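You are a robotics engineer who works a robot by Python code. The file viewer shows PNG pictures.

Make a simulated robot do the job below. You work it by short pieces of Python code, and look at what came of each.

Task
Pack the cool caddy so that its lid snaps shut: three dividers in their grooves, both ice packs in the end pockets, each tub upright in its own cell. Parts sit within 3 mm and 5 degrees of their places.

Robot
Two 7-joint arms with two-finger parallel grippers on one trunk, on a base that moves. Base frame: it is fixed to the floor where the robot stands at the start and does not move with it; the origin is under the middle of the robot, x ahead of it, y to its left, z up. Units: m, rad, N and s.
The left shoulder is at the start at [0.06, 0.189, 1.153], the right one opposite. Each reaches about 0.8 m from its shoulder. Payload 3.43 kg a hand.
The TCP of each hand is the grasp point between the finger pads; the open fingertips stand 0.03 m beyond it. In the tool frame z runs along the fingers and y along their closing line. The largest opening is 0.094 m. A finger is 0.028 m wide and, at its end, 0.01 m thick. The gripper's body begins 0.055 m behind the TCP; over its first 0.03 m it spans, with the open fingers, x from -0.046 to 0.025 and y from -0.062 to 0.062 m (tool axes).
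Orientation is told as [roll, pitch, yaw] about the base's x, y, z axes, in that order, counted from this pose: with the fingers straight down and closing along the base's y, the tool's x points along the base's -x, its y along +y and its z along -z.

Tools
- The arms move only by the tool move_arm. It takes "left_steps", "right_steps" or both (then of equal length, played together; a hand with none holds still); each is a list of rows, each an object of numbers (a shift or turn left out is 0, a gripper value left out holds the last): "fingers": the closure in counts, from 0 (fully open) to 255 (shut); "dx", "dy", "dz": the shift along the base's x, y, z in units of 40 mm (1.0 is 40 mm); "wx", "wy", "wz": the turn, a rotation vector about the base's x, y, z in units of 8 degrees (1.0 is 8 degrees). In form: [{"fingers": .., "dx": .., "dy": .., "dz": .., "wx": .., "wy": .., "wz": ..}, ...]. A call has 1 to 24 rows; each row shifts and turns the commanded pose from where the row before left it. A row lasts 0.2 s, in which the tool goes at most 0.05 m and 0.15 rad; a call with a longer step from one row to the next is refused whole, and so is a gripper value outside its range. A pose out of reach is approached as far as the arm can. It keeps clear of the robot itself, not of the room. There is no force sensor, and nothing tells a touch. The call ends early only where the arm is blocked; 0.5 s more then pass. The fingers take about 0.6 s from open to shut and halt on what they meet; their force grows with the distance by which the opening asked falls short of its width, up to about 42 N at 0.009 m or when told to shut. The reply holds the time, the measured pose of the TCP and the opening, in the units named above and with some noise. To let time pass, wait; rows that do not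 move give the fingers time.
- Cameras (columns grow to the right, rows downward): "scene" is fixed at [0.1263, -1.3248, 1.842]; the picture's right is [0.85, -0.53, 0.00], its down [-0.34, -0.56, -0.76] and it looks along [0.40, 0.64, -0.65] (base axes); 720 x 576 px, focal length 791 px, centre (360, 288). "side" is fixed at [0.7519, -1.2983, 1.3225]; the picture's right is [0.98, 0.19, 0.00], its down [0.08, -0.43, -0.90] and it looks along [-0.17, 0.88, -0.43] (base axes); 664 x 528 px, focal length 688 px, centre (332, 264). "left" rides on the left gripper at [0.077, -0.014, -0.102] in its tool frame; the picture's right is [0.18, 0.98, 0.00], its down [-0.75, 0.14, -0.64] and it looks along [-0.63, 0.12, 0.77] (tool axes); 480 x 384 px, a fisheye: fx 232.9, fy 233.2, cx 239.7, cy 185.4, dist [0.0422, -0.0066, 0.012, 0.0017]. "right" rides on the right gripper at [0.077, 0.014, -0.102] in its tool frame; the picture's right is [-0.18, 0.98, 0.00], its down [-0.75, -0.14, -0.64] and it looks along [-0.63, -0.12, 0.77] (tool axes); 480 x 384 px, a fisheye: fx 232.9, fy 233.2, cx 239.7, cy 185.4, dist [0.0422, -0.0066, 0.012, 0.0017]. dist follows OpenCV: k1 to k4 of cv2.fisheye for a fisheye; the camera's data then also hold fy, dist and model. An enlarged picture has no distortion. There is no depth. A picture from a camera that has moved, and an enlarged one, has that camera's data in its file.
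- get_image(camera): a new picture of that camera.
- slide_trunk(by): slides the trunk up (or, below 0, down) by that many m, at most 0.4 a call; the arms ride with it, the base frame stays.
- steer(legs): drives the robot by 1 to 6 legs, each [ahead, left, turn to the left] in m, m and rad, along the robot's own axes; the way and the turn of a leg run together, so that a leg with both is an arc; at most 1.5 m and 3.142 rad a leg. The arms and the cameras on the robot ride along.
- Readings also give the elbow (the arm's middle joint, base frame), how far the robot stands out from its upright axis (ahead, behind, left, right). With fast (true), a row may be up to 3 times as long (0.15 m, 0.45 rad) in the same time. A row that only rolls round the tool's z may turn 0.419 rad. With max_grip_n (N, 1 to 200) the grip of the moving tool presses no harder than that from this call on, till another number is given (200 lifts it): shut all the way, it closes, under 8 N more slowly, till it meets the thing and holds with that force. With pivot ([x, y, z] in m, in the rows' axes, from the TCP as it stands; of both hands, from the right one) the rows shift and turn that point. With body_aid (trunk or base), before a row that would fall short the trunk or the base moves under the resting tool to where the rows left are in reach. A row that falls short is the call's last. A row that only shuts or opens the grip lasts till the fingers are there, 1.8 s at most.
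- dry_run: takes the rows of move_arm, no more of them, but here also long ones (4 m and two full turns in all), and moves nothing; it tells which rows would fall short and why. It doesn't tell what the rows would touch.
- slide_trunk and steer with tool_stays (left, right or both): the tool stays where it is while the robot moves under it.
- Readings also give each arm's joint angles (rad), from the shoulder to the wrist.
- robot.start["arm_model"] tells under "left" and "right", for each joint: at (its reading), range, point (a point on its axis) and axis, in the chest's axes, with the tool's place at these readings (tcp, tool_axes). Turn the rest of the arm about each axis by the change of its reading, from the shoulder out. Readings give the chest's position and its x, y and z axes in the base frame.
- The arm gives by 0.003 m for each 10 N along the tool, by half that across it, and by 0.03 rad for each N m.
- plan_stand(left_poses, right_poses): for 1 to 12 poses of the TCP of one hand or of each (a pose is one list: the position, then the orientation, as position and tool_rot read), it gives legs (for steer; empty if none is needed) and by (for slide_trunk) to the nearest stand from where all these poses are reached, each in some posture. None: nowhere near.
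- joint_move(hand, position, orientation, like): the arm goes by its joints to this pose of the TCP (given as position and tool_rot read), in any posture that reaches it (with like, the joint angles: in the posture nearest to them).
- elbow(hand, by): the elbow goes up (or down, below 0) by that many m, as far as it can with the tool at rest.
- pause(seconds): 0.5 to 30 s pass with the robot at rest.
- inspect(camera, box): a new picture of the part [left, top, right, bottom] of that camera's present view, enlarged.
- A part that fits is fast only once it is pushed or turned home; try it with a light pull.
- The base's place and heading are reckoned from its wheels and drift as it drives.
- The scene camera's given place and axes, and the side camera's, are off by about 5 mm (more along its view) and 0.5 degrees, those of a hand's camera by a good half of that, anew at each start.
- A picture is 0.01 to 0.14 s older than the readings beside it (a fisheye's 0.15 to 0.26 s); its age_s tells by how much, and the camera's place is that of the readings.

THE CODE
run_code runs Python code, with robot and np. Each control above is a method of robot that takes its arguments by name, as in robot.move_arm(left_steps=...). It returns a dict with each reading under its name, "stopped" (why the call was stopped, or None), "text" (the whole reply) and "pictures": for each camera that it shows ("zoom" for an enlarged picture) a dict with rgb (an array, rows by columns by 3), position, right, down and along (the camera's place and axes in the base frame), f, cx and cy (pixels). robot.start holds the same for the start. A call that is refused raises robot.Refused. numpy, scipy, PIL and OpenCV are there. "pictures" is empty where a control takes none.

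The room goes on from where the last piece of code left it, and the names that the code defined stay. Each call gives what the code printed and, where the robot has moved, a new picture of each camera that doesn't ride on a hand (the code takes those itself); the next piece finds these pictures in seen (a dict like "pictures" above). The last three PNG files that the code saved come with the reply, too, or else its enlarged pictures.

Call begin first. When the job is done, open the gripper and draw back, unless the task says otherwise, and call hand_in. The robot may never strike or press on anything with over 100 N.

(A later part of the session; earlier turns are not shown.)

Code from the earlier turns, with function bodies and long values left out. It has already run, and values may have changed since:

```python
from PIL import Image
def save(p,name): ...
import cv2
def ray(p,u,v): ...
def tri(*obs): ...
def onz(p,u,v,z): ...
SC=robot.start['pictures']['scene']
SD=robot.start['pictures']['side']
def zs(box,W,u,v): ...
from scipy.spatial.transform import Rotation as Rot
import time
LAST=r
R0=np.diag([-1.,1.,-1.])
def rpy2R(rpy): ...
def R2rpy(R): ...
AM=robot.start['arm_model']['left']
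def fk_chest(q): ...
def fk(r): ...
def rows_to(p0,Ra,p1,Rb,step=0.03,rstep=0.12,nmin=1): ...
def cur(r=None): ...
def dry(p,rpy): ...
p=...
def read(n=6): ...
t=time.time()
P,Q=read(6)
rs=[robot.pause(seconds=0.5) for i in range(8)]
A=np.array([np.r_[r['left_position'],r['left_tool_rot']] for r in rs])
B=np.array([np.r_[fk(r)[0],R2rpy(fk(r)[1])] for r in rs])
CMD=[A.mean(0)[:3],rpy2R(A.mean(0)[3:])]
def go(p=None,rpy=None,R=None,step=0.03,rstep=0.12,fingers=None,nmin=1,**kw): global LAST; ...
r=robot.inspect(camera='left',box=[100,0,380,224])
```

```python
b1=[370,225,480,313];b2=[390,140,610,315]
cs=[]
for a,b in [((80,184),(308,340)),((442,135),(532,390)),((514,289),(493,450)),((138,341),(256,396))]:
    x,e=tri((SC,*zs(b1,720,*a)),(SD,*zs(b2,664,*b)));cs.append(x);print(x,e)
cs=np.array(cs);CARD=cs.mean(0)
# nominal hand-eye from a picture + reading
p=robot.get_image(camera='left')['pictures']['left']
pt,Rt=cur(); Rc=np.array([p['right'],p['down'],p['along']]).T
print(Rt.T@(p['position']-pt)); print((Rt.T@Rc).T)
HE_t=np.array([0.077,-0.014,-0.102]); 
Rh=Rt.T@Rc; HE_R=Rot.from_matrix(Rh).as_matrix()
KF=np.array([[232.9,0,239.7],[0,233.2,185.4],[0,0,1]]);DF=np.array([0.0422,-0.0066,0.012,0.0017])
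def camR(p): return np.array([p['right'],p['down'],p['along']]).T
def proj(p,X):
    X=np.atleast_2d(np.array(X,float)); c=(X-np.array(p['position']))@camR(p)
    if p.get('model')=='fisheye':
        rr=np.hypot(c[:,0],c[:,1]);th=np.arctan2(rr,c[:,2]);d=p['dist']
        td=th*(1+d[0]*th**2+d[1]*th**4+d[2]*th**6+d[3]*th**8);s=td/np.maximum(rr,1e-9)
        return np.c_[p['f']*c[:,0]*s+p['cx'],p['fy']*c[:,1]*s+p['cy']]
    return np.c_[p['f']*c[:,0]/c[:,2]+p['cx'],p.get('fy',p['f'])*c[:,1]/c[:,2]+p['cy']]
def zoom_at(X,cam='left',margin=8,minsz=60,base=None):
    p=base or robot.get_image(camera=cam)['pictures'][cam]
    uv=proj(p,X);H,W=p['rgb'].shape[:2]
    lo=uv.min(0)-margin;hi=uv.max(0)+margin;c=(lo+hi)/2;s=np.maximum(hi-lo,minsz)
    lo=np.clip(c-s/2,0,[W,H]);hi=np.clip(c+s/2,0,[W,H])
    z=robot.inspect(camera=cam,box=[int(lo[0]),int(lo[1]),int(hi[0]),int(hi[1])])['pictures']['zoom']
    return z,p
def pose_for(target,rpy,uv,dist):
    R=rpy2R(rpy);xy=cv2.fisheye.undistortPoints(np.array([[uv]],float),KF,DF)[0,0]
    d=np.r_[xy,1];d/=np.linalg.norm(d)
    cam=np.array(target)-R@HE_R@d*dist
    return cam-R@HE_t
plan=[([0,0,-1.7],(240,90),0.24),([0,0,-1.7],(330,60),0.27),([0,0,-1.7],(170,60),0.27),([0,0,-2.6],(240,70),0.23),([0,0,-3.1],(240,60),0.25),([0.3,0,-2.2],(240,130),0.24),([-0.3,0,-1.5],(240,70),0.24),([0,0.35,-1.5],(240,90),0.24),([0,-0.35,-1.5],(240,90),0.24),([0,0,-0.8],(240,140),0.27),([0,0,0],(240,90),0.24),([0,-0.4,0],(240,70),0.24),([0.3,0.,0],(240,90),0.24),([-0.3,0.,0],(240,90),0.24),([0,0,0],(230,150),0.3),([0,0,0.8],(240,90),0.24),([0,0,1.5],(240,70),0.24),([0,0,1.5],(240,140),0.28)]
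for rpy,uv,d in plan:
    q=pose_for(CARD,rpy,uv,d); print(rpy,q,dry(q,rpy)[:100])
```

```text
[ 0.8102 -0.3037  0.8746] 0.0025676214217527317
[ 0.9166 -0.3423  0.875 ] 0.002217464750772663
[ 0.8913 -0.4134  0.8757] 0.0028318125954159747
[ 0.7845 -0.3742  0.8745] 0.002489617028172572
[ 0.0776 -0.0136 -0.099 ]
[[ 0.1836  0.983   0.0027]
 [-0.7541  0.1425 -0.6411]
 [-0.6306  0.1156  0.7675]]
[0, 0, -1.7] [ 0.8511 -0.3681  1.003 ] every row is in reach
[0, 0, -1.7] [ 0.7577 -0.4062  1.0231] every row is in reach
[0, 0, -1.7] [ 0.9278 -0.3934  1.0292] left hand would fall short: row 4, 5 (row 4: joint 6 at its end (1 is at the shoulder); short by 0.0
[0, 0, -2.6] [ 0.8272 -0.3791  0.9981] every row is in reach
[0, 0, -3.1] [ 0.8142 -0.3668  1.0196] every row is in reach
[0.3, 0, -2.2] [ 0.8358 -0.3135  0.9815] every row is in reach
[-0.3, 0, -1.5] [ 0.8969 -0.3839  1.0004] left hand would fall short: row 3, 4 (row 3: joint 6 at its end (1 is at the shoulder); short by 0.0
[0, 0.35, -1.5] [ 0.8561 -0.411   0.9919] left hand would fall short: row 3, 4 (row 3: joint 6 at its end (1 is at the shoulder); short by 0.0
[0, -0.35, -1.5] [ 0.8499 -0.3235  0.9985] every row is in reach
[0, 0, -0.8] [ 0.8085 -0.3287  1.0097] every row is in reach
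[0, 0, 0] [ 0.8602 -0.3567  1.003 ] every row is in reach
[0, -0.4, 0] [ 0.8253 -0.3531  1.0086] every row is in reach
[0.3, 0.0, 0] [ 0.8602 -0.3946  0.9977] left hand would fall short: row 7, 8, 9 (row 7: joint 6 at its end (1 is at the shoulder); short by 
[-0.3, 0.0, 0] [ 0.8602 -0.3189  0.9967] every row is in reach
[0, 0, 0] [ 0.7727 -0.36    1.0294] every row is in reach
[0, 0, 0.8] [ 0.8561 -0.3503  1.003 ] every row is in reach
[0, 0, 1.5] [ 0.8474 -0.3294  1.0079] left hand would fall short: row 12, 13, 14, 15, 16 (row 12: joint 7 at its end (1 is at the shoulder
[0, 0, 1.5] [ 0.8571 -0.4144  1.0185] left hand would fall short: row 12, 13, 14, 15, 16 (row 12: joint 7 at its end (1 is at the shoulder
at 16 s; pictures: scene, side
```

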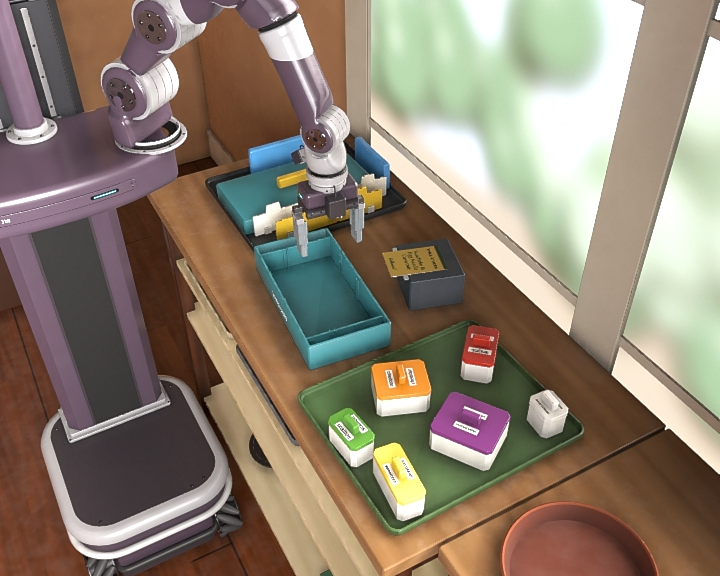

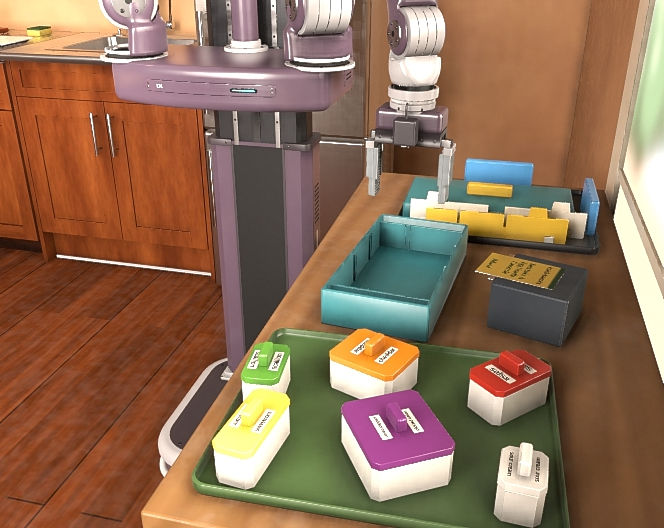

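```python
CAL=[]
plan=[([0,0,-1.7],(240,90),0.24),([0,0,-1.7],(330,60),0.27),([0,0,-2.6],(240,70),0.23),([0,0,-3.1],(240,60),0.25),([0.3,0,-2.2],(240,130),0.24),([0,-0.35,-1.5],(240,90),0.24),([0,-0.2,-1.5],(170,60),0.25),([0,0,-0.8],(240,140),0.27),([0,0,0],(240,90),0.24),([0,-0.4,0],(240,70),0.24),([-0.3,0.,0],(240,90),0.24),([0,0,0],(230,150),0.3),([0,0,0.8],(240,90),0.24),([0,0,0.3],(340,60),0.25),([0,0,-0.5],(150,50),0.25)]
for rpy,uv,d in plan:
    q=pose_for(CARD,rpy,uv,d)
    if 'every row' not in dry(q,rpy): print('skip',rpy); continue
    go(q,rpy); r=robot.pause(seconds=0.5); LAST=r
    z,p=zoom_at(cs,margin=10)
    CAL.append(dict(z=z,p=p,r=r,cmd=(CMD[0].copy(),CMD[1].copy())))
ims=[cv2.resize(c['z']['rgb'],(240,240)) for c in CAL]
while len(ims)%5: ims.append(np.zeros_like(ims[0]))
Image.fromarray(np.vstack([np.hstack(ims[i:i+5]) for i in range(0,len(ims),5)])).save('a.png')
for c in CAL:
    pt,Rt=cur(c['r']);print(Rt.T@(c['p']['position']-pt), c['cmd'][1].T@(c['p']['position']-c['cmd'][0]), c['z']['position']-c['p']['position'])
```

```text
at [ 0.8511 -0.3681  1.003 ] [ 0.   0.  -1.7] err mm [-0.  -0.4 -1.8] mrad [ 3. -0. -8.] w 0.094
at [ 0.7577 -0.4062  1.0231] [ 0.   0.  -1.7] err mm [ 0.  -0.5 -1.6] mrad [ 3. -2. -8.] w 0.094
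at [ 0.8272 -0.3791  0.9981] [ 0.   0.  -2.6] err mm [ 0.9 -0.4 -1.4] mrad [ 3.  5. -9.] w 0.094
at [ 0.8142 -0.3668  1.0196] [ 0.   0.  -3.1] err mm [-1.9  1.6 -0.7] mrad [ 6. -1.  0.] w 0.094
at [ 0.8358 -0.3135  0.9815] [ 0.3  0.  -2.2] err mm [ 0.3  1.4 -0.5] mrad [ 1.  3. -0.] w 0.094
at [ 0.8499 -0.3235  0.9985] [ 0.   -0.35 -1.5 ] err mm [ 0.3  0.4 -1.5] mrad [2. 0. 1.] w 0.094
at [ 0.9266 -0.3542  1.0132] [ 0.  -0.2 -1.5] err mm [-0.7  1.3 -2.5] mrad [-1.  5. -3.] w 0.094
at [ 0.8085 -0.3287  1.0097] [ 0.   0.  -0.8] err mm [-1.5  1.3 -0.8] mrad [-0. -7. -3.] w 0.094
at [ 0.8602 -0.3567  1.003 ] [0. 0. 0.] err mm [-0.   0.3 -3.4] mrad [3. 2. 4.] w 0.094
at [ 0.8253 -0.3531  1.0086] [ 0.  -0.4  0. ] err mm [ 0.1  0.3 -1.5] mrad [-3. -2. -1.] w 0.094
at [ 0.8602 -0.3189  0.9967] [-0.3  0.   0. ] err mm [ 1.1  1.9 -2.7] mrad [ 1.  4. -1.] w 0.094
at [ 0.7727 -0.36    1.0294] [0. 0. 0.] err mm [ 1.4  1.5 -2.2] mrad [ 1. -5.  0.] w 0.094
at [ 0.8561 -0.3503  1.003 ] [0.  0.  0.8] err mm [ 0.   1.5 -3.2] mrad [4. 4. 1.] w 0.094
skip [0, 0, 0.3]
at [ 0.93   -0.2923  1.0058] [ 0.   0.  -0.5] err mm [-0.3  2.7 -1.6] mrad [-2.  6. -2.] w 0.094
[ 0.0784 -0.0142 -0.0998] [ 0.0779 -0.0138 -0.0983] [0. 0. 0.]
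[ 0.0784 -0.016  -0.1009] [ 0.0777 -0.0153 -0.0995] [0. 0. 0.]
[ 0.077  -0.0144 -0.1013] [ 0.0774 -0.0131 -0.1   ] [0. 0. 0.]
[ 0.0787 -0.0132 -0.1004] [ 0.0766 -0.0145 -0.0999] [0. 0. 0.]
[ 0.0774 -0.0165 -0.1005] [ 0.0786 -0.016  -0.1004] [0. 0. 0.]
[ 0.0789 -0.0149 -0.1015] [ 0.0797 -0.0151 -0.1001] [0. 0. 0.]
[ 0.0789 -0.0131 -0.1025] [ 0.0809 -0.0132 -0.0998] [0. 0. 0.]
[ 0.0777 -0.0158 -0.1001] [ 0.0793 -0.0156 -0.0992] [0. 0. 0.]
[ 0.0782 -0.0143 -0.1028] [ 0.0785 -0.0142 -0.0994] [0. 0. 0.]
[ 0.0787 -0.0136 -0.1008] [ 0.0797 -0.0132 -0.099 ] [0. 0. 0.]
[ 0.0781 -0.0156 -0.1027] [ 0.0766 -0.013  -0.1009] [0. 0. 0.]
[ 0.0774 -0.0141 -0.1012] [ 0.0762 -0.0124 -0.0987] [0. 0. 0.]
[ 0.0774 -0.0141 -0.1025] [ 0.0769 -0.0131 -0.0991] [0. 0. 0.]
[ 0.0771 -0.0152 -0.1011] [ 0.0785 -0.013  -0.0999] [0. 0. 0.]
at 47 s; pictures: scene, side, a.png
```

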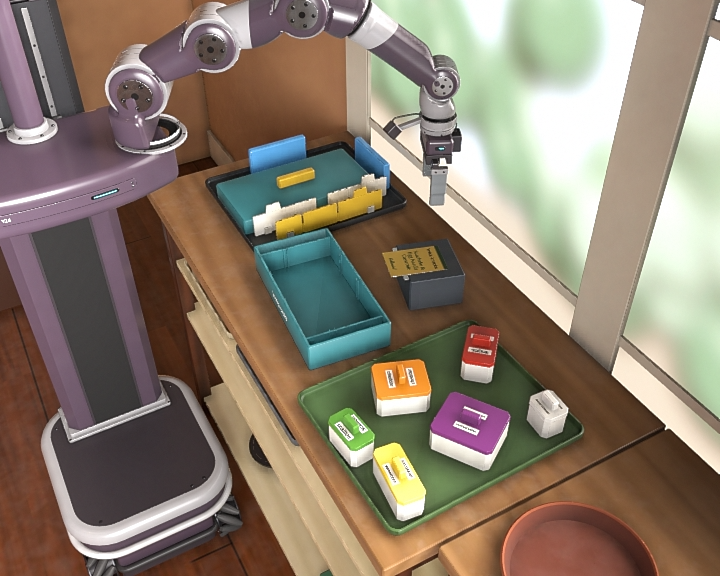

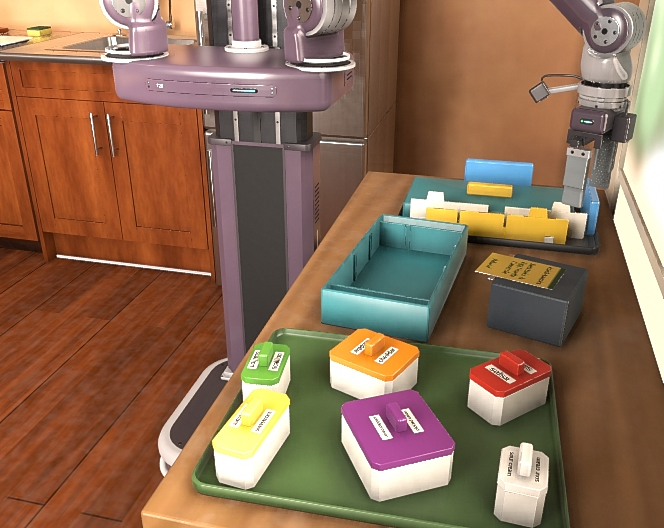

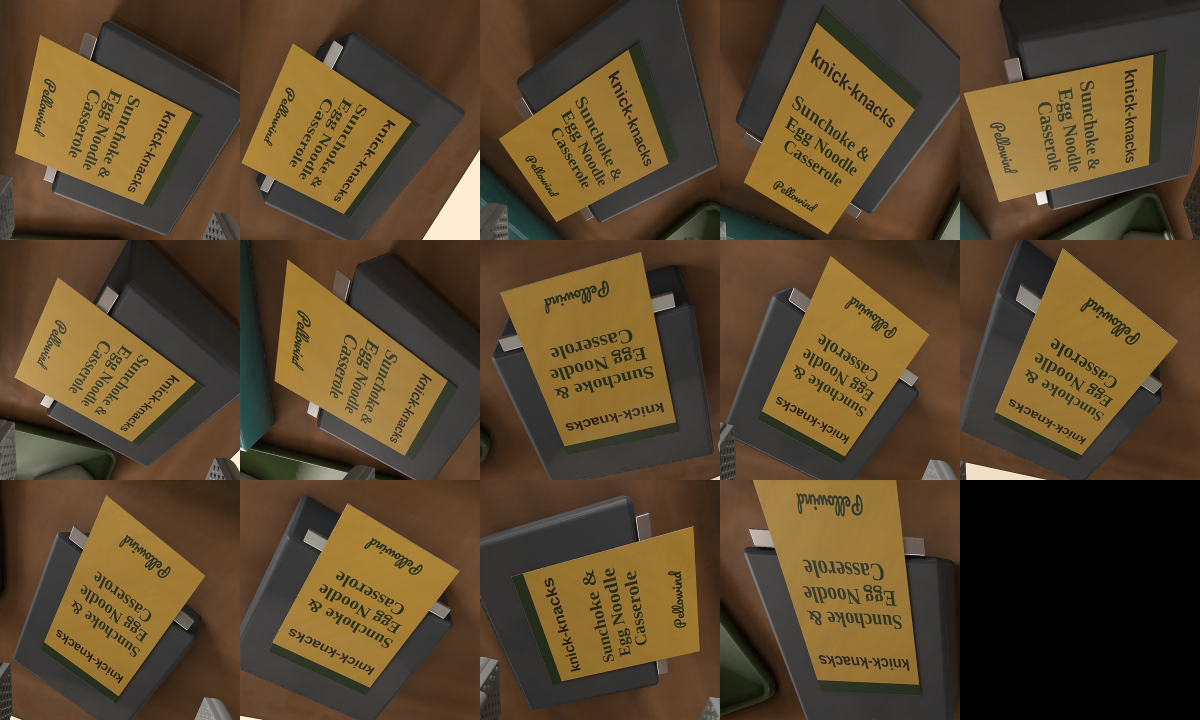

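```python
from scipy.optimize import least_squares
from scipy.ndimage import map_coordinates, gaussian_filter
def refine_line(g,a,b,half=4,n=40,trim=0.1,sign=0):
    a=np.array(a,float);b=np.array(b,float);t=(b-a)/np.linalg.norm(b-a);nn=np.array([-t[1],t[0]])
    s=np.arange(-half,half+.01,0.25);pts=[]
    for f in np.linspace(trim,1-trim,n):
        c=a+(b-a)*f;P=c+s[:,None]*nn
        if P.min()<1 or P[:,0].max()>g.shape[1]-2 or P[:,1].max()>g.shape[0]-2: continue
        v=map_coordinates(g,[P[:,1],P[:,0]],order=1);d=np.gradient(v)
        d=np.abs(d) if sign==0 else np.maximum(d*sign,0)
        w=np.maximum(d-0.5*d.max(),0)
        if w.sum()>0: pts.append(c+nn*(w@s)/w.sum())
    pts=np.array(pts,np.float32)
    vx,vy,x0,y0=cv2.fitLine(pts,cv2.DIST_HUBER,0.3,0.01,0.01).ravel()
    return np.cross([x0,y0,1],[x0+vx,y0+vy,1])
def card_quad(z):
    im=z['rgb'].astype(float);g=gaussian_filter(im[...,0]+im[...,1]-1.2*im[...,2],0.8)
    hsv=cv2.cvtColor(z['rgb'],cv2.COLOR_RGB2HSV)
    m=((hsv[...,0]>15)&(hsv[...,0]<28)&(hsv[...,1]>110)&(hsv[...,2]>125)).astype(np.uint8)
    m=cv2.morphologyEx(m,cv2.MORPH_OPEN,np.ones((3,3),np.uint8))
    c=max(cv2.findContours(m,cv2.RETR_EXTERNAL,cv2.CHAIN_APPROX_NONE)[0],key=cv2.contourArea)
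    q=cv2.approxPolyN(cv2.convexHull(c),4).reshape(4,2).astype(float) if hasattr(cv2,'approxPolyN') else cv2.approxPolyDP(cv2.convexHull(c),15,True).reshape(-1,2).astype(float)
    pr=proj(z,cs);idx=[np.argmin(np.linalg.norm(q-x,axis=1)) for x in pr];q=q[idx]
    L=[refine_line(g,q[i],q[(i+1)%4]) for i in range(4)]
    out=[np.cross(L[i-1],L[i]) for i in range(4)]
    return np.array([o[:2]/o[2] for o in out])+0.5
CAL2=CAL[:13]
for c in CAL2: c['q']=card_quad(c['z'])
def cardpts(x):
    w,h=x[6],x[7];P=np.array([[-w/2,h/2,0],[w/2,h/2,0],[w/2,-h/2,0],[-w/2,-h/2,0]])
    return P@Rot.from_rotvec(x[3:6]).as_matrix().T+x[:3]
def corr(p,h,dv=np.zeros(6)):
    q=dict(p);R=camR(p);R2=Rot.from_rotvec(dv[3:]).as_matrix()@R@Rot.from_rotvec(h[3:]).as_matrix()
    q['position']=np.array(p['position'])+R@h[:3]+dv[:3];q['right'],q['down'],q['along']=R2.T;return q
def srcpose(c,src):
    if src=='pic': return c['z']
    pt,Rt={'read':lambda:cur(c['r']),'fk':lambda:fk(c['r']),'cmd':lambda:c['cmd']}[src]()
    q=dict(c['z']);q['position']=pt+Rt@HE_t;q['right'],q['down'],q['along']=(Rt@HE_R).T;return q
SOL={}
for src in ['pic','read','fk','cmd']:
    Z=[srcpose(c,src) for c in CAL2]
    def res(x):
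        P=cardpts(x[6:14]);out=[]
        for i,c in enumerate(CAL2):
            dv=x[14+6*i:20+6*i]
            out+=list(((proj(corr(Z[i],x[:6],dv),P)-c['q'])/0.3).ravel())+list(dv[:3]/0.0005)+list(dv[3:]/0.0015)
        return np.r_[out,x[:3]/0.005,x[3:6]/0.01]
    x0=np.r_[np.zeros(6),CARD,0,0,-0.35,0.1,0.075,np.zeros(6*len(CAL2))]
    s=least_squares(res,x0,x_scale=0.001);SOL[src]=s
    sd=np.sqrt(np.diag(np.linalg.inv(s.jac.T@s.jac)))
    dv=s.x[14:].reshape(-1,6)
    print(src,'cost',round(s.cost,1),'he',s.x[:6]*1000,'sd',sd[:6]*1000,'\n card',s.x[6:14],'dv std',dv.std(0)*1000,'pix',np.std(s.fun[:-6].reshape(-1,14)[:,:8])*0.3)
```

```text
pic cost 24.6 he [ 3.6925 -0.3238  1.6534  3.6947 -2.6976 -1.0375] sd [0.3837 0.7298 0.9711 1.1878 2.2014 2.3401] 
 card [ 0.8405 -0.3548  0.874  -0.0006 -0.0001 -0.3584  0.1062  0.0763] dv std [0.4424 0.362  0.4775 0.553  0.6168 0.9412] pix 0.09480672118767332
read cost 32.1 he [ 3.531  -0.4262  0.8809  3.1673 -2.3885  1.8536] sd [0.3832 0.7274 0.9701 1.1891 2.1995 2.343 ] 
 card [ 0.8407 -0.3549  0.8757  0.0005  0.0001 -0.3616  0.106   0.0761] dv std [0.4715 0.3992 0.5722 0.8682 0.9113 1.0613] pix 0.0970412288636027
fk cost 20.2 he [ 2.9493  0.0563  0.6222  2.6924 -0.8874  0.8664] sd [0.384  0.7299 0.9723 1.1873 2.201  2.3416] 
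 card [ 0.8412 -0.3547  0.8765 -0.0002  0.0005 -0.3589  0.1062  0.0762] dv std [0.296  0.3377 0.4245 0.7689 0.6984 0.9718] pix 0.08522327176577674
cmd cost 41.3 he [ 3.471   0.3339 -0.206   1.5688 -2.14    2.0971] sd [0.3839 0.7282 0.9696 1.1875 2.197  2.3413] 
 card [ 0.8408 -0.3559  0.8782 -0.0006 -0.0012 -0.3586  0.1063  0.0763] dv std [0.3246 0.3349 0.4734 0.7765 0.8471 2.1994] pix 0.14226315224412836
at 47 s; pictures: none, as the robot has not moved
```

```python
HE_t=np.array([0.0778,-0.0145,-0.1013])
Rs=[cur(c['r'])[1].T@camR(c['p']) for c in CAL]; HE_R=Rot.from_matrix(Rs).mean().as_matrix()
HE_t=np.mean([cur(c['r'])[1].T@(c['p']['position']-cur(c['r'])[0]) for c in CAL],0); print(HE_t)
dfk=np.array([np.r_[cur(c['r'])[1].T@(fk(c['r'])[0]-cur(c['r'])[0]),Rot.from_matrix(cur(c['r'])[1].T@fk(c['r'])[1]).as_rotvec()] for c in CAL]); print(dfk.mean(0)*1000,dfk.std(0)*1000)
dfkw=np.array([np.r_[(fk(c['r'])[0]-cur(c['r'])[0]),Rot.from_matrix(fk(c['r'])[1]@cur(c['r'])[1].T).as_rotvec()] for c in CAL]); print(dfkw.mean(0)*1000,dfkw.std(0)*1000)
DFK=dfk.mean(0)
def fused(r,p=None):
    a=cur(r);b=fk(r);b=(b[0]-b[1]@DFK[:3],b[1]@Rot.from_rotvec(-DFK[3:]).as_matrix())
    L=[a,b];w=[1,1.5]
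    if p is not None:
        Rt=camR(p)@HE_R.T;L.append((p['position']-Rt@HE_t,Rt));w.append(1)
    return np.average([l[0] for l in L],0,w),Rot.from_matrix([l[1] for l in L]).mean(weights=w).as_matrix()
def withpose(z,T):
    q=dict(z);q['position']=T[0]+T[1]@HE_t;q['right'],q['down'],q['along']=(T[1]@HE_R).T;return q
Z=[withpose(c['z'],fused(c['r'],c['p'])) for c in CAL2]
def res(x):
    P=cardpts(x[6:14]);out=[]
    for i,c in enumerate(CAL2):
        dv=x[14+6*i:20+6*i]
        out+=list(((proj(corr(Z[i],x[:6],dv),P)-c['q'])/0.15).ravel())+list(dv[:3]/0.0003)+list(dv[3:]/0.0008)
    return np.r_[out,x[:3]/0.004,x[3:6]/0.006,x[9:11]/0.0005]
s=least_squares(res,x0,x_scale=0.001);sd=np.sqrt(np.diag(np.linalg.inv(s.jac.T@s.jac)));dv=s.x[14:].reshape(-1,6)
print('cost',round(s.cost,1),'he',s.x[:6]*1000,'sd',sd[:6]*1000,'\n card',s.x[6:14],'dv std',dv.std(0)*1000)
HEC=s.x[:6].copy();CARDX=s.x[6:14].copy()
def snap(X=None,box=None,margin=8,minsz=50,pause=True):
    """calibrated hand picture (enlarged round points X, or box, or raw)"""
    global LAST
    if pause: LAST=robot.pause(seconds=0.5)
    p=robot.get_image(camera='left')['pictures']['left'];T=fused(LAST,p)
    pc=corr(withpose(p,T),HEC);pc['T']=T
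    if X is None and box is None: return pc
    if box is None: z,_=zoom_at(X,base=pc,margin=margin,minsz=minsz)
    else: z=robot.inspect(camera='left',box=box)['pictures']['zoom']
    z=corr(withpose(z,T),HEC);z['T']=T;z['raw']=pc;return z
def more(pc,X=None,box=None,margin=8,minsz=50):
    pc=pc.get('raw',pc)
    if box is None: z,_=zoom_at(X,base=pc,margin=margin,minsz=minsz)
    else: z=robot.inspect(camera='left',box=box)['pictures']['zoom']
    z=corr(withpose(z,pc['T']),HEC);z['T']=pc['T'];z['raw']=pc;return z
def warp(p,o,ex,ey,xr,yr,res=0.0005):
    """picture of the plane o+x*ex+y*ey; x to the right, y up"""
    xs=np.arange(xr[0],xr[1],res)+res/2;ys=np.arange(yr[1],yr[0],-res)-res/2
    X,Y=np.meshgrid(xs,ys);P=np.array(o)+X.reshape(-1,1)*np.array(ex)+Y.reshape(-1,1)*np.array(ey)
    uv=(proj(p,P)-0.5).astype(np.float32)
    return cv2.remap(np.ascontiguousarray(p['rgb']),uv[:,0].reshape(X.shape),uv[:,1].reshape(X.shape),cv2.INTER_CUBIC)
def ticks(im,xr,yr,res,step=0.01,grid=False):
    im=im.copy();H,W=im.shape[:2]
    for k in range(int(np.ceil(xr[0]/step)),int(np.floor(xr[1]/step))+1):
        u=int(round((k*step-xr[0])/res-0.5));cv2.line(im,(u,0),(u,8),(255,255,255),1)
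        if step/res>=35 or k%2==0: cv2.putText(im,'%d'%round(k*step*1000),(u-10,20),0,0.35,(255,255,0),1)
    for k in range(int(np.ceil(yr[0]/step)),int(np.floor(yr[1]/step))+1):
        v=int(round((yr[1]-k*step)/res-0.5));cv2.line(im,(0,v),(8,v),(255,255,255),1)
        if step/res>=20 or k%2==0: cv2.putText(im,'%d'%round(k*step*1000),(10,v+4),0,0.35,(255,255,0),1)
    return im
def frame(yaw): return np.array([np.cos(yaw),np.sin(yaw),0]),np.array([-np.sin(yaw),np.cos(yaw),0])
EZ=np.array([0,0,1.])
def put(im,name): Image.fromarray(im).save(name)
CV=[]
for q,rpy in [([0.66,-0.28,0.98],[0,0,-1.72]),([0.67,-0.20,0.98],[0,0,-1.72]),([0.65,-0.41,0.98],[0,0,-1.72])]:
    go(q,rpy); CV.append(snap(box=[110,0,370,200]))
put(np.hstack([c['rgb'] for c in CV]),'a.png')
```

```text
[ 0.078  -0.0146 -0.1013]
[ 0.4941  0.5895 -0.6719  0.4535 -0.5455 -0.858 ] [0.7534 0.9162 0.8371 1.3586 1.6496 1.7236]
[ 0.6219  0.5373  0.6624 -0.437   0.8752  0.8332] [0.9254 0.6709 0.8545 1.6609 1.0705 1.7949]
cost 35.3 he [ 3.9407  0.7432  0.8697  4.0682 -3.6513  0.1158] sd [0.2076 0.4206 0.5696 0.5437 1.2107 1.2151] 
 card [ 0.8409 -0.3548  0.8755 -0.      0.0001 -0.3598  0.1061  0.0762] dv std [0.2871 0.2518 0.2811 0.3839 0.3471 0.5985]
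at [ 0.66 -0.28  0.98] [ 0.    0.   -1.72] err mm [ 0.1  1.9 -0.8] mrad [ 3.  2. -3.] w 0.094
at [ 0.67 -0.2   0.98] [ 0.    0.   -1.72] err mm [ 1.9  1.4 -0.4] mrad [ 1.  2. -1.] w 0.094
at [ 0.65 -0.41  0.98] [ 0.    0.   -1.72] err mm [ 0.4  1.5 -2.4] mrad [5. 3. 1.] w 0.094
at 55 s; pictures: scene, side, a.png
```

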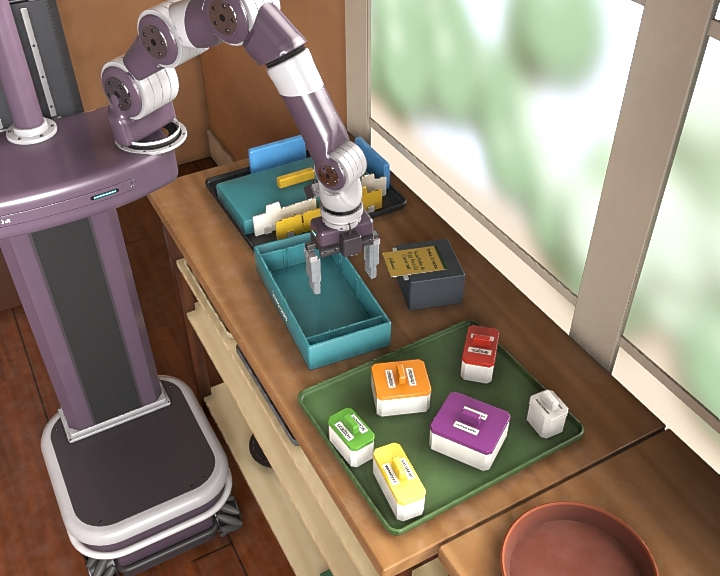

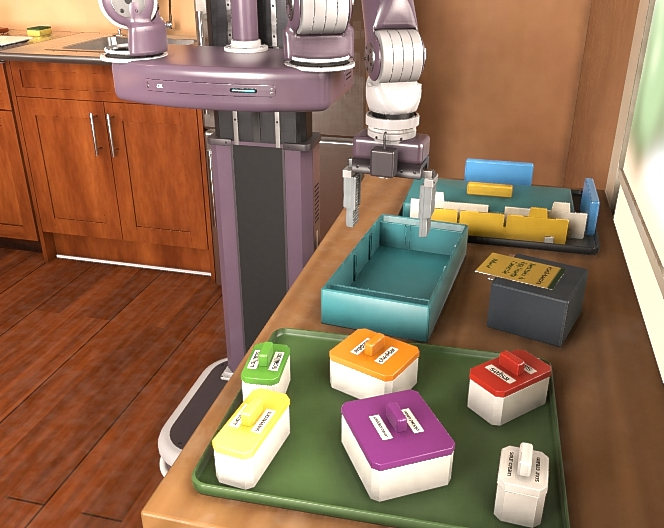

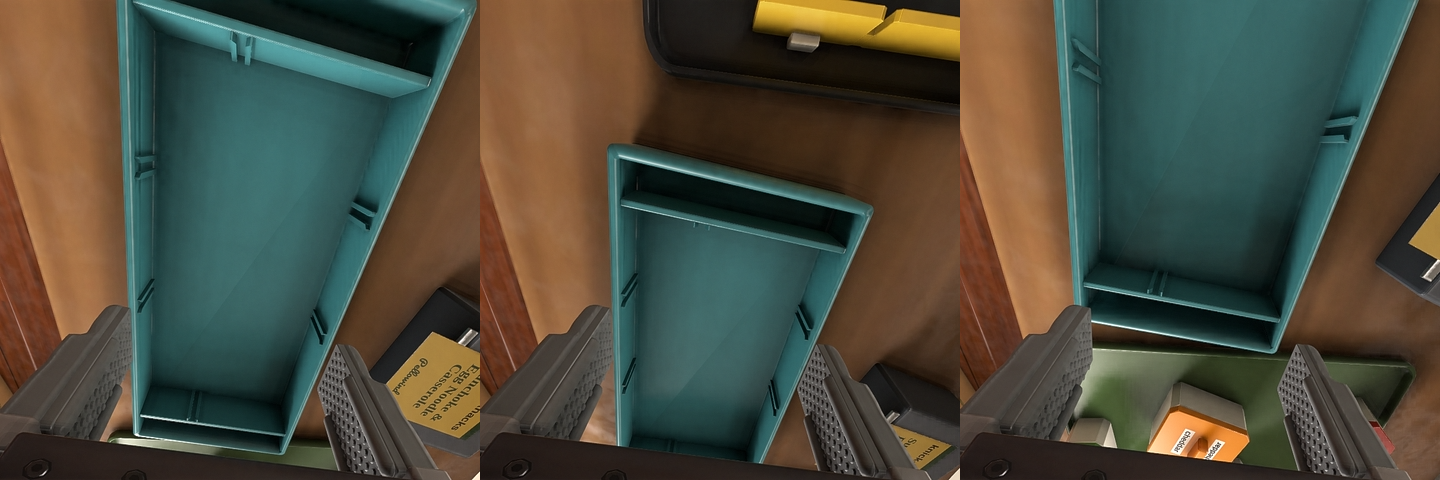

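```python
def tiles(pc,X,size=110,pad=6):
    uv=proj(pc,X);lo=np.clip(uv.min(0)-pad,0,[480,384]);hi=np.clip(uv.max(0)+pad,0,[480,215])
    nx=int(np.ceil((hi[0]-lo[0])/size));ny=int(np.ceil((hi[1]-lo[1])/size));out=[]
    xs=np.linspace(lo[0],hi[0],nx+1);ys=np.linspace(lo[1],hi[1],ny+1)
    for i in range(nx):
        for j in range(ny):
            b=[int(max(0,xs[i]-6)),int(max(0,ys[j]-6)),int(min(480,xs[i+1]+6)),int(min(384,ys[j+1]+6))]
            out.append(more(pc,box=b))
    return out
def warpm(L,o,ex,ey,xr,yr,res=0.0005):
    if isinstance(L,dict): L=[L]
    xs=np.arange(xr[0],xr[1]-1e-9,res)+res/2;ys=np.arange(yr[1],yr[0]+1e-9,-res)-res/2
    X,Y=np.meshgrid(xs,ys);P=np.array(o)+X.reshape(-1,1)*np.array(ex)+Y.reshape(-1,1)*np.array(ey)
    out=np.zeros(X.shape+(3,),np.uint8);best=np.zeros(X.shape)
    srcs=([L[0]['raw']] if 'raw' in L[0] else [])+list(L)
    for p in srcs:
        uv=(proj(p,P)-0.5).astype(np.float32);H,W=p['rgb'].shape[:2]
        m=np.minimum(np.minimum(uv[:,0],W-1-uv[:,0]),np.minimum(uv[:,1],H-1-uv[:,1])).reshape(X.shape)
        if p.get('model')=='fisheye': m=np.where(m>0,0.5,0)
        im=cv2.remap(np.ascontiguousarray(p['rgb']),uv[:,0].reshape(X.shape),uv[:,1].reshape(X.shape),cv2.INTER_CUBIC)
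        k=m>best;out[k]=im[k];best[k]=m[k]
    return out
def bright(im,g=0.7): return (255*(im/255.)**g).astype(np.uint8)
def boxpts(o,yaw,xr,yr,zr,n=5):
    ex,ey=frame(yaw)
    return np.array([[o[0],o[1],0]+x*ex+y*ey+z*EZ for x in np.linspace(*xr,n) for y in np.linspace(*yr,n) for z in zr])
CC=np.array([0.662,-0.291,0]);CY=-0.152
KP=boxpts(CC,CY,(-.085,.085),(-.165,.165),(0.8,0.86))
CM=[]
for q,rpy in [([0.655,-0.335,1.02],[0,0,-1.72]),([0.66,-0.29,1.0],[0,0,-0.152]),([0.67,-0.24,1.02],[0,0,1.2]),([0.65,-0.29,1.0],[0,0,-3.29])]:
    if rpy[2]<-3: go(None,[0,0,-1])
    t=dry(q,rpy)
    if 'every row' not in t: print(t); continue
    go(q,rpy); pc=snap(); CM.append(tiles(pc,KP))
ex,ey=frame(CY)
put(np.hstack([ticks(bright(warpm(L,CC+EZ*0.856,ex,ey,(-.1,.1),(-.18,.18))),(-.1,.1),(-.18,.18),0.0005) for L in CM]),'a.png')
```

```text
at [ 0.655 -0.335  1.02 ] [ 0.    0.   -1.72] err mm [-0.7  2.4 -0.5] mrad [-7.  2. -2.] w 0.094
at [ 0.66 -0.29  1.  ] [ 0.     0.    -0.152] err mm [ 0.3  1.4 -0.4] mrad [-1. -1. -1.] w 0.094
at [ 0.67 -0.24  1.02] [0.  0.  1.2] err mm [0.  0.9 0. ] mrad [-2. -2.  8.] w 0.094
at [ 0.67 -0.24  1.02] [ 0.  0. -1.] err mm [0.1 0.7 0. ] mrad [-1.  1. -4.] w 0.094
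at [ 0.65 -0.29  1.  ] [0.     0.     2.9932] err mm [0.3 2.3 0.2] mrad [6. 2. 5.] w 0.094
at 73 s; pictures: scene, side, a.png
```

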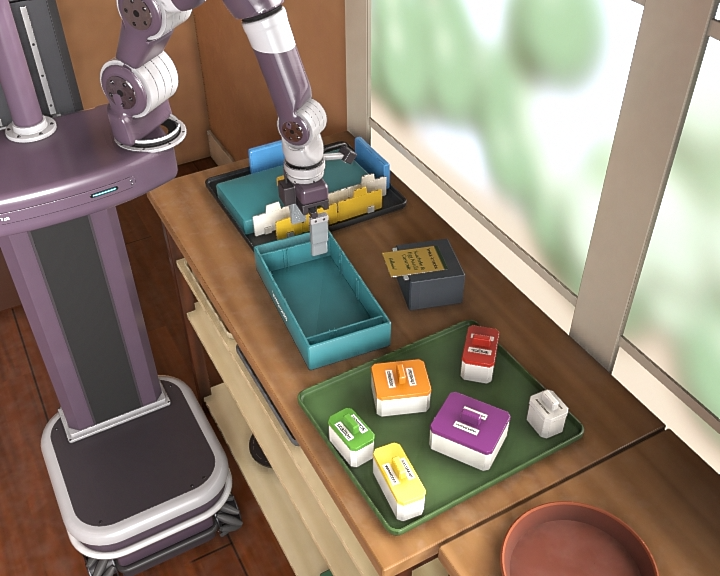

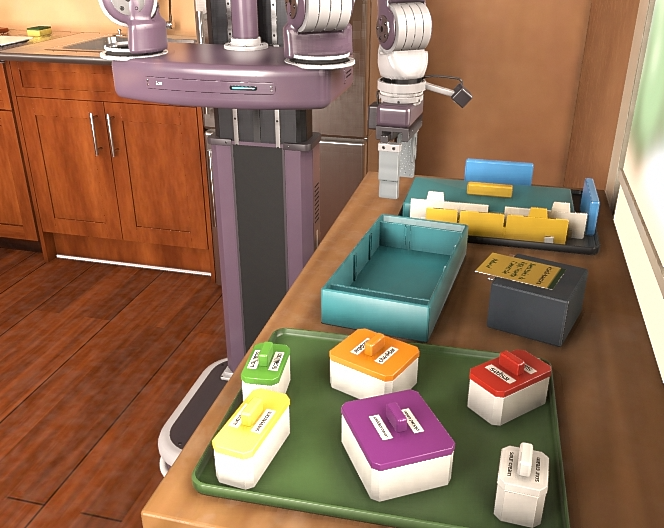

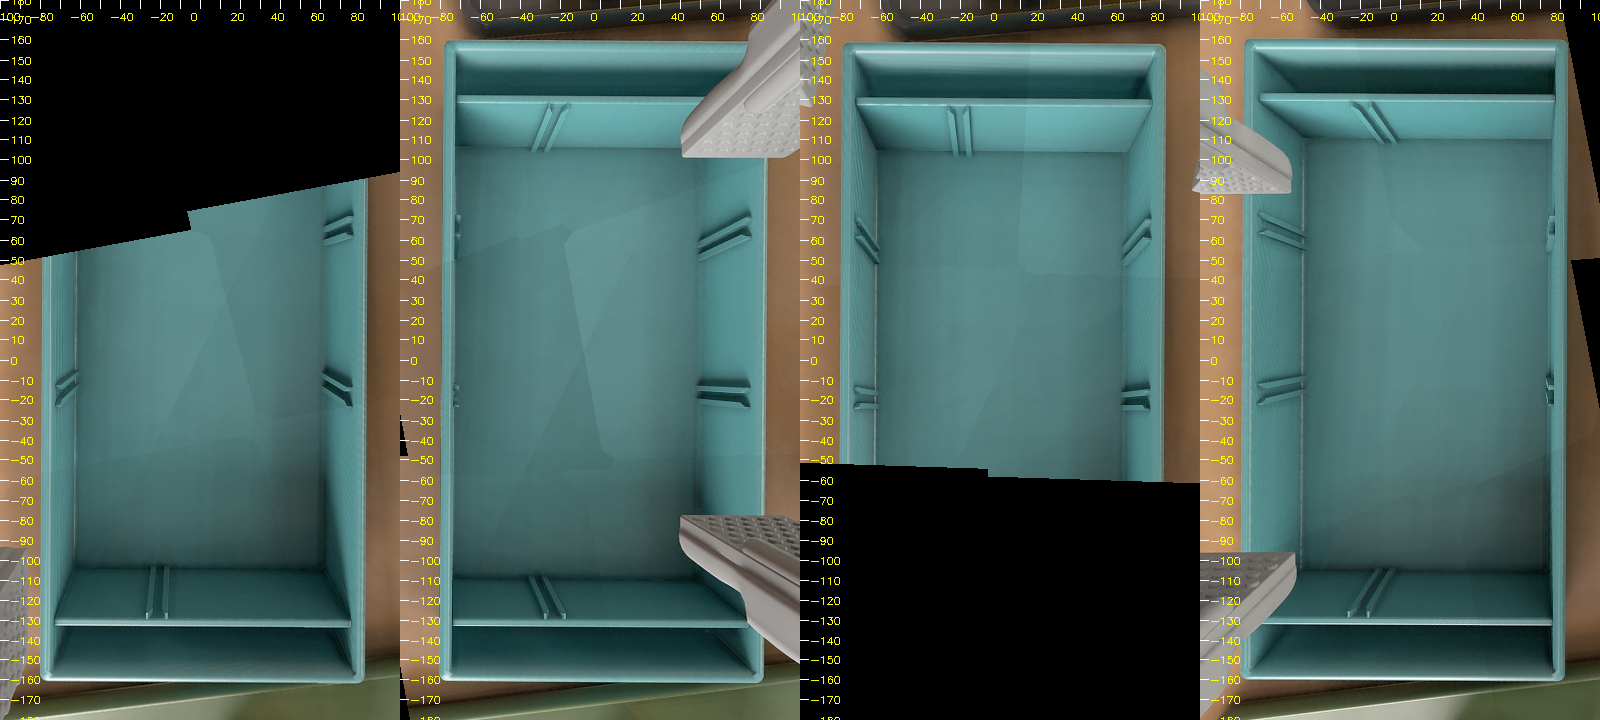

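```python
ex,ey=frame(CY);CC=CC+0.002*ex-0.0005*ey;CY=-0.158;ex,ey=frame(CY);print(CC)
def W(L,o,a,b,xr,yr,res,g=0.7,step=0.01): return ticks(bright(warpm(L,o,a,b,xr,yr,res),g),xr,yr,res,step)
def stack(ims,axis=0):
    H=max(i.shape[0] for i in ims);Wd=max(i.shape[1] for i in ims)
    if axis==0: return np.vstack([np.pad(i,((0,2),(0,Wd-i.shape[1]),(0,0))) for i in ims])
    return np.hstack([np.pad(i,((0,H-i.shape[0]),(0,2),(0,0))) for i in ims])
zr=(0.79,0.87)
put(stack([W(CM[1],CC+ex*0.0745,ey,EZ,(-.17,.17),zr,0.00025),W(CM[3],CC-ex*0.0745,ey,EZ,(-.17,.17),zr,0.00025),
  stack([W(CM[2],CC+ey*0.130,ex,EZ,(-.085,.085),zr,0.00025),W(CM[0],CC-ey*0.130,ex,EZ,(-.085,.085),zr,0.00025)],1)]),'a.png')
put(stack([stack([W(CM[i],CC+EZ*0.851,ex,ey,(-.09,.09),yr,0.00025) for i in idx],1) for yr,idx in [((0.11,0.17),(1,3)),((0.11,0.17),(2,)),((-0.17,-0.11),(1,3)),((-0.17,-0.11),(0,))]]),'b.png')
```

```text
[ 0.6639 -0.2918  0.    ]
at 73 s; pictures: a.png, b.png
```

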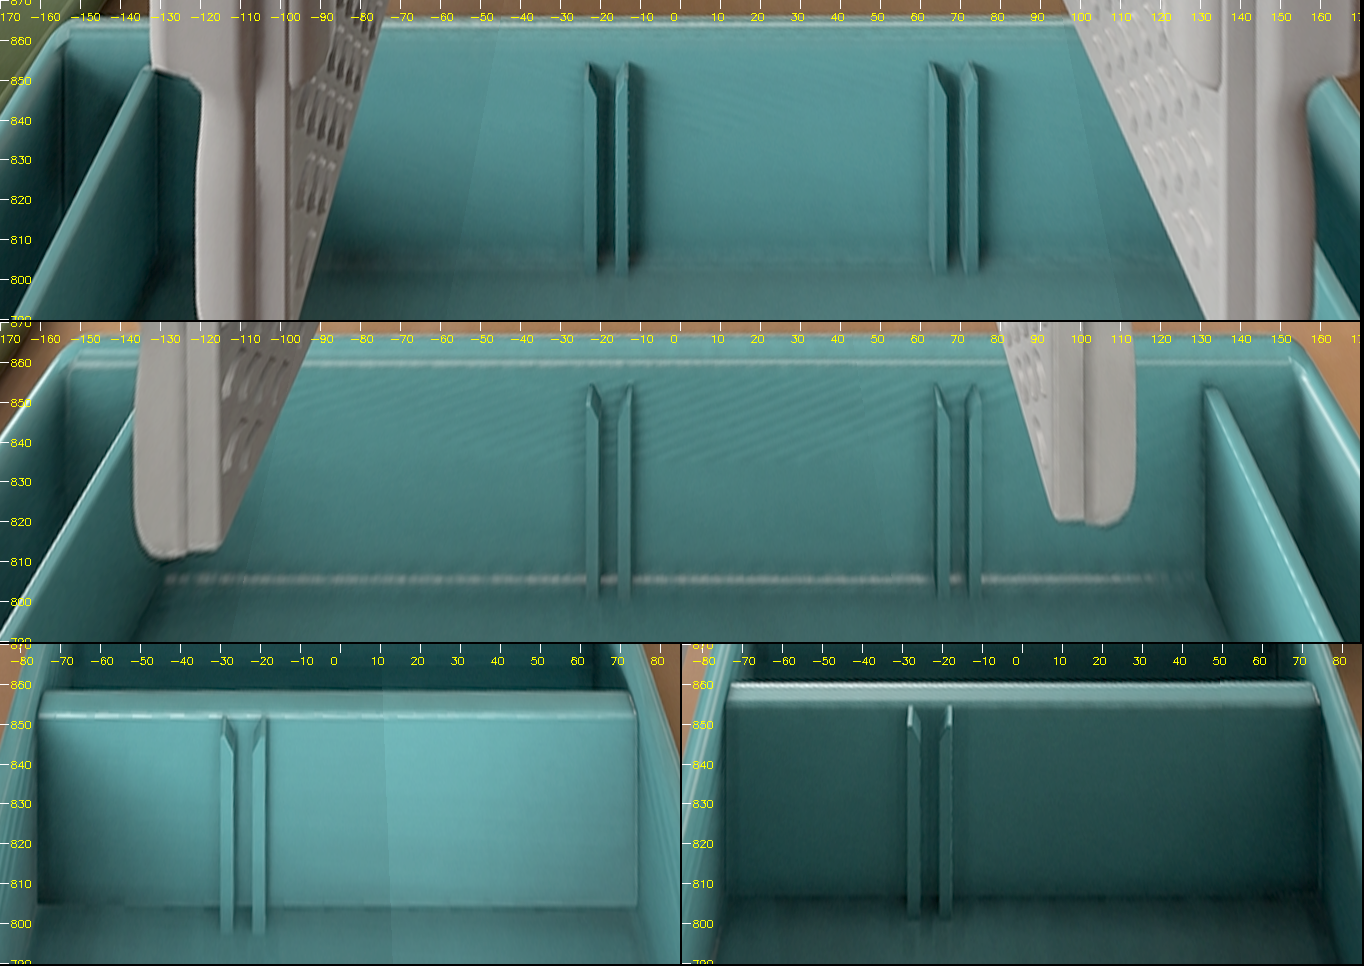

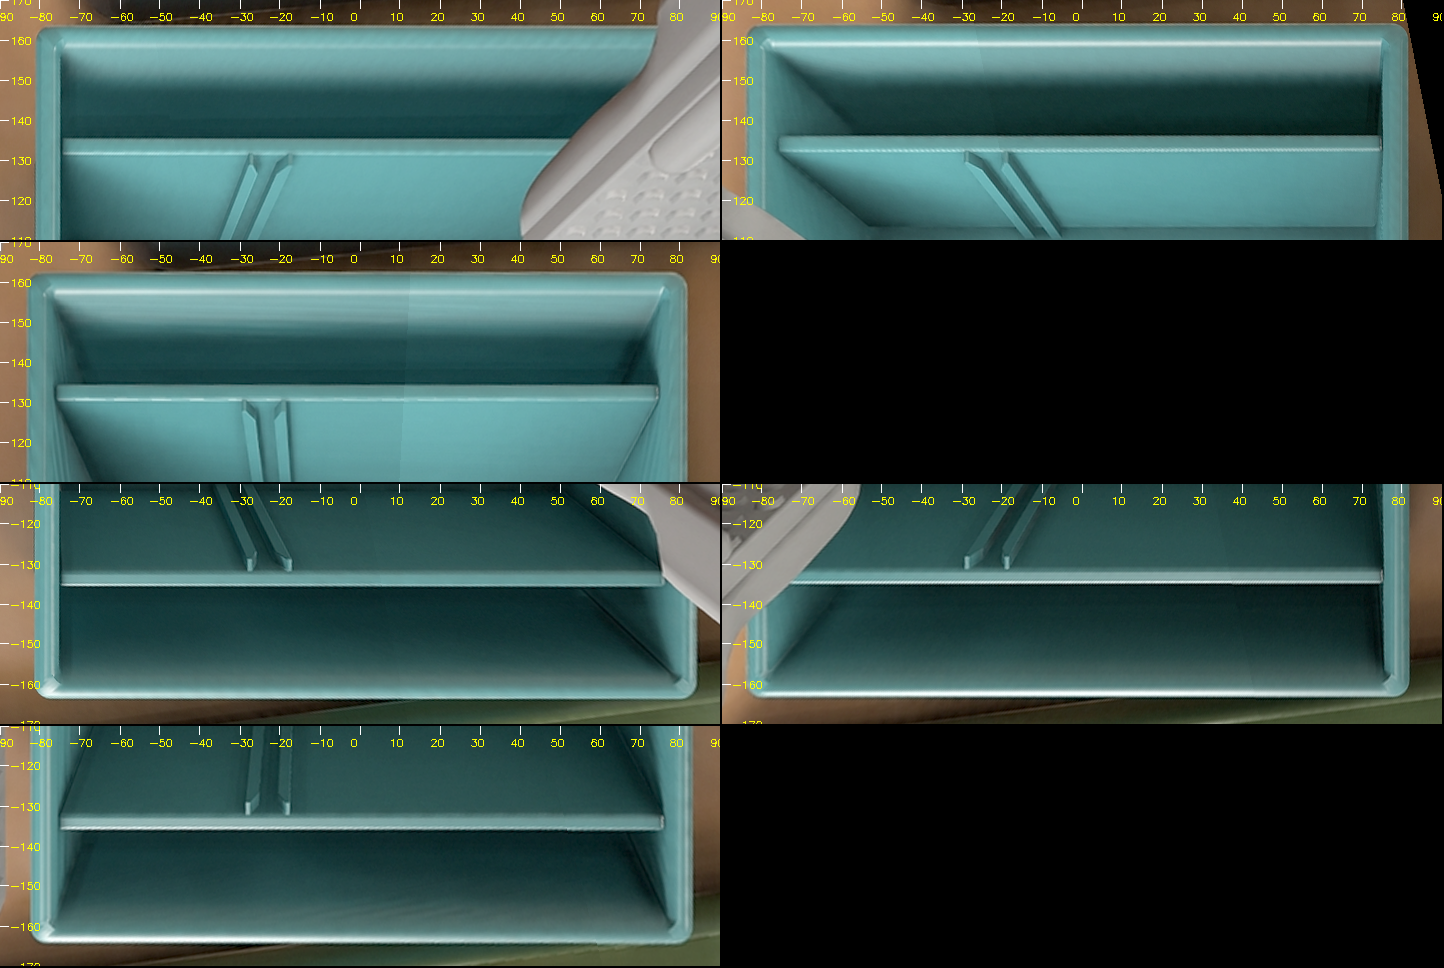

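```python
go([0.72,-0.2,1.02],[0,0,-1.5]); go([0.74,-0.12,1.02],[0,0,-0.07])
TM=[]
TP=boxpts([0.815,-0.055,0],-0.07,(-.18,.18),(-.04,.04),(0.8,0.875))
for q,rpy,P in [([0.74,-0.06,1.0],[0,0,-0.07],TP),([0.88,-0.06,1.0],[0,0,-0.07],TP),([0.74,-0.14,0.98],[0,0,1.5],TP),([0.90,-0.15,0.98],[0,0,1.5],TP),([0.82,0.0,1.02],[0,0,-1.64],TP)]:
    if rpy[2]<-1: go(None,[0,0,0])
    t=dry(q,rpy)
    if 'every row' not in t: print(t); continue
    go(q,rpy); pc=snap(); TM.append(tiles(pc,P))
DC=np.array([0.815,-0.055,0]);DY=-0.07;dx_,dy_=frame(DY)
put(stack([W(L,DC+EZ*0.853,dx_,dy_,(-.19,.19),(-.045,.045),0.0003,g=1) for L in TM]),'a.png')
```

```text
at [ 0.72 -0.2   1.02] [ 0.   0.  -1.5] err mm [ 0.   1.9 -0.6] mrad [ 2. -2.  3.] w 0.094
at [ 0.74 -0.12  1.02] [ 0.    0.   -0.07] err mm [ 1.3  3.2 -0.6] mrad [-4. -2.  4.] w 0.094
at [ 0.74 -0.06  1.  ] [ 0.    0.   -0.07] err mm [ 1.9  3.5 -0.8] mrad [-4. -2.  2.] w 0.094
at [ 0.88 -0.06  1.  ] [ 0.    0.   -0.07] err mm [ 1.4  1.9 -1.3] mrad [-4.  0.  2.] w 0.094
at [ 0.74 -0.14  0.98] [0.  0.  1.5] err mm [ 1.1  2.5 -1.5] mrad [ 1. -1.  5.] w 0.094
at [ 0.9  -0.15  0.98] [0.  0.  1.5] err mm [2.  0.5 0.3] mrad [ 1. -0.  5.] w 0.094
at [ 0.9  -0.15  0.98] [0. 0. 0.] err mm [1.6 1.  0.5] mrad [1. 0. 3.] w 0.094
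at [0.82 0.   1.02] [ 0.    0.   -1.64] err mm [0.8 1.3 0.1] mrad [-2.  4.  1.] w 0.094
at 96 s; pictures: scene, side, a.png
```

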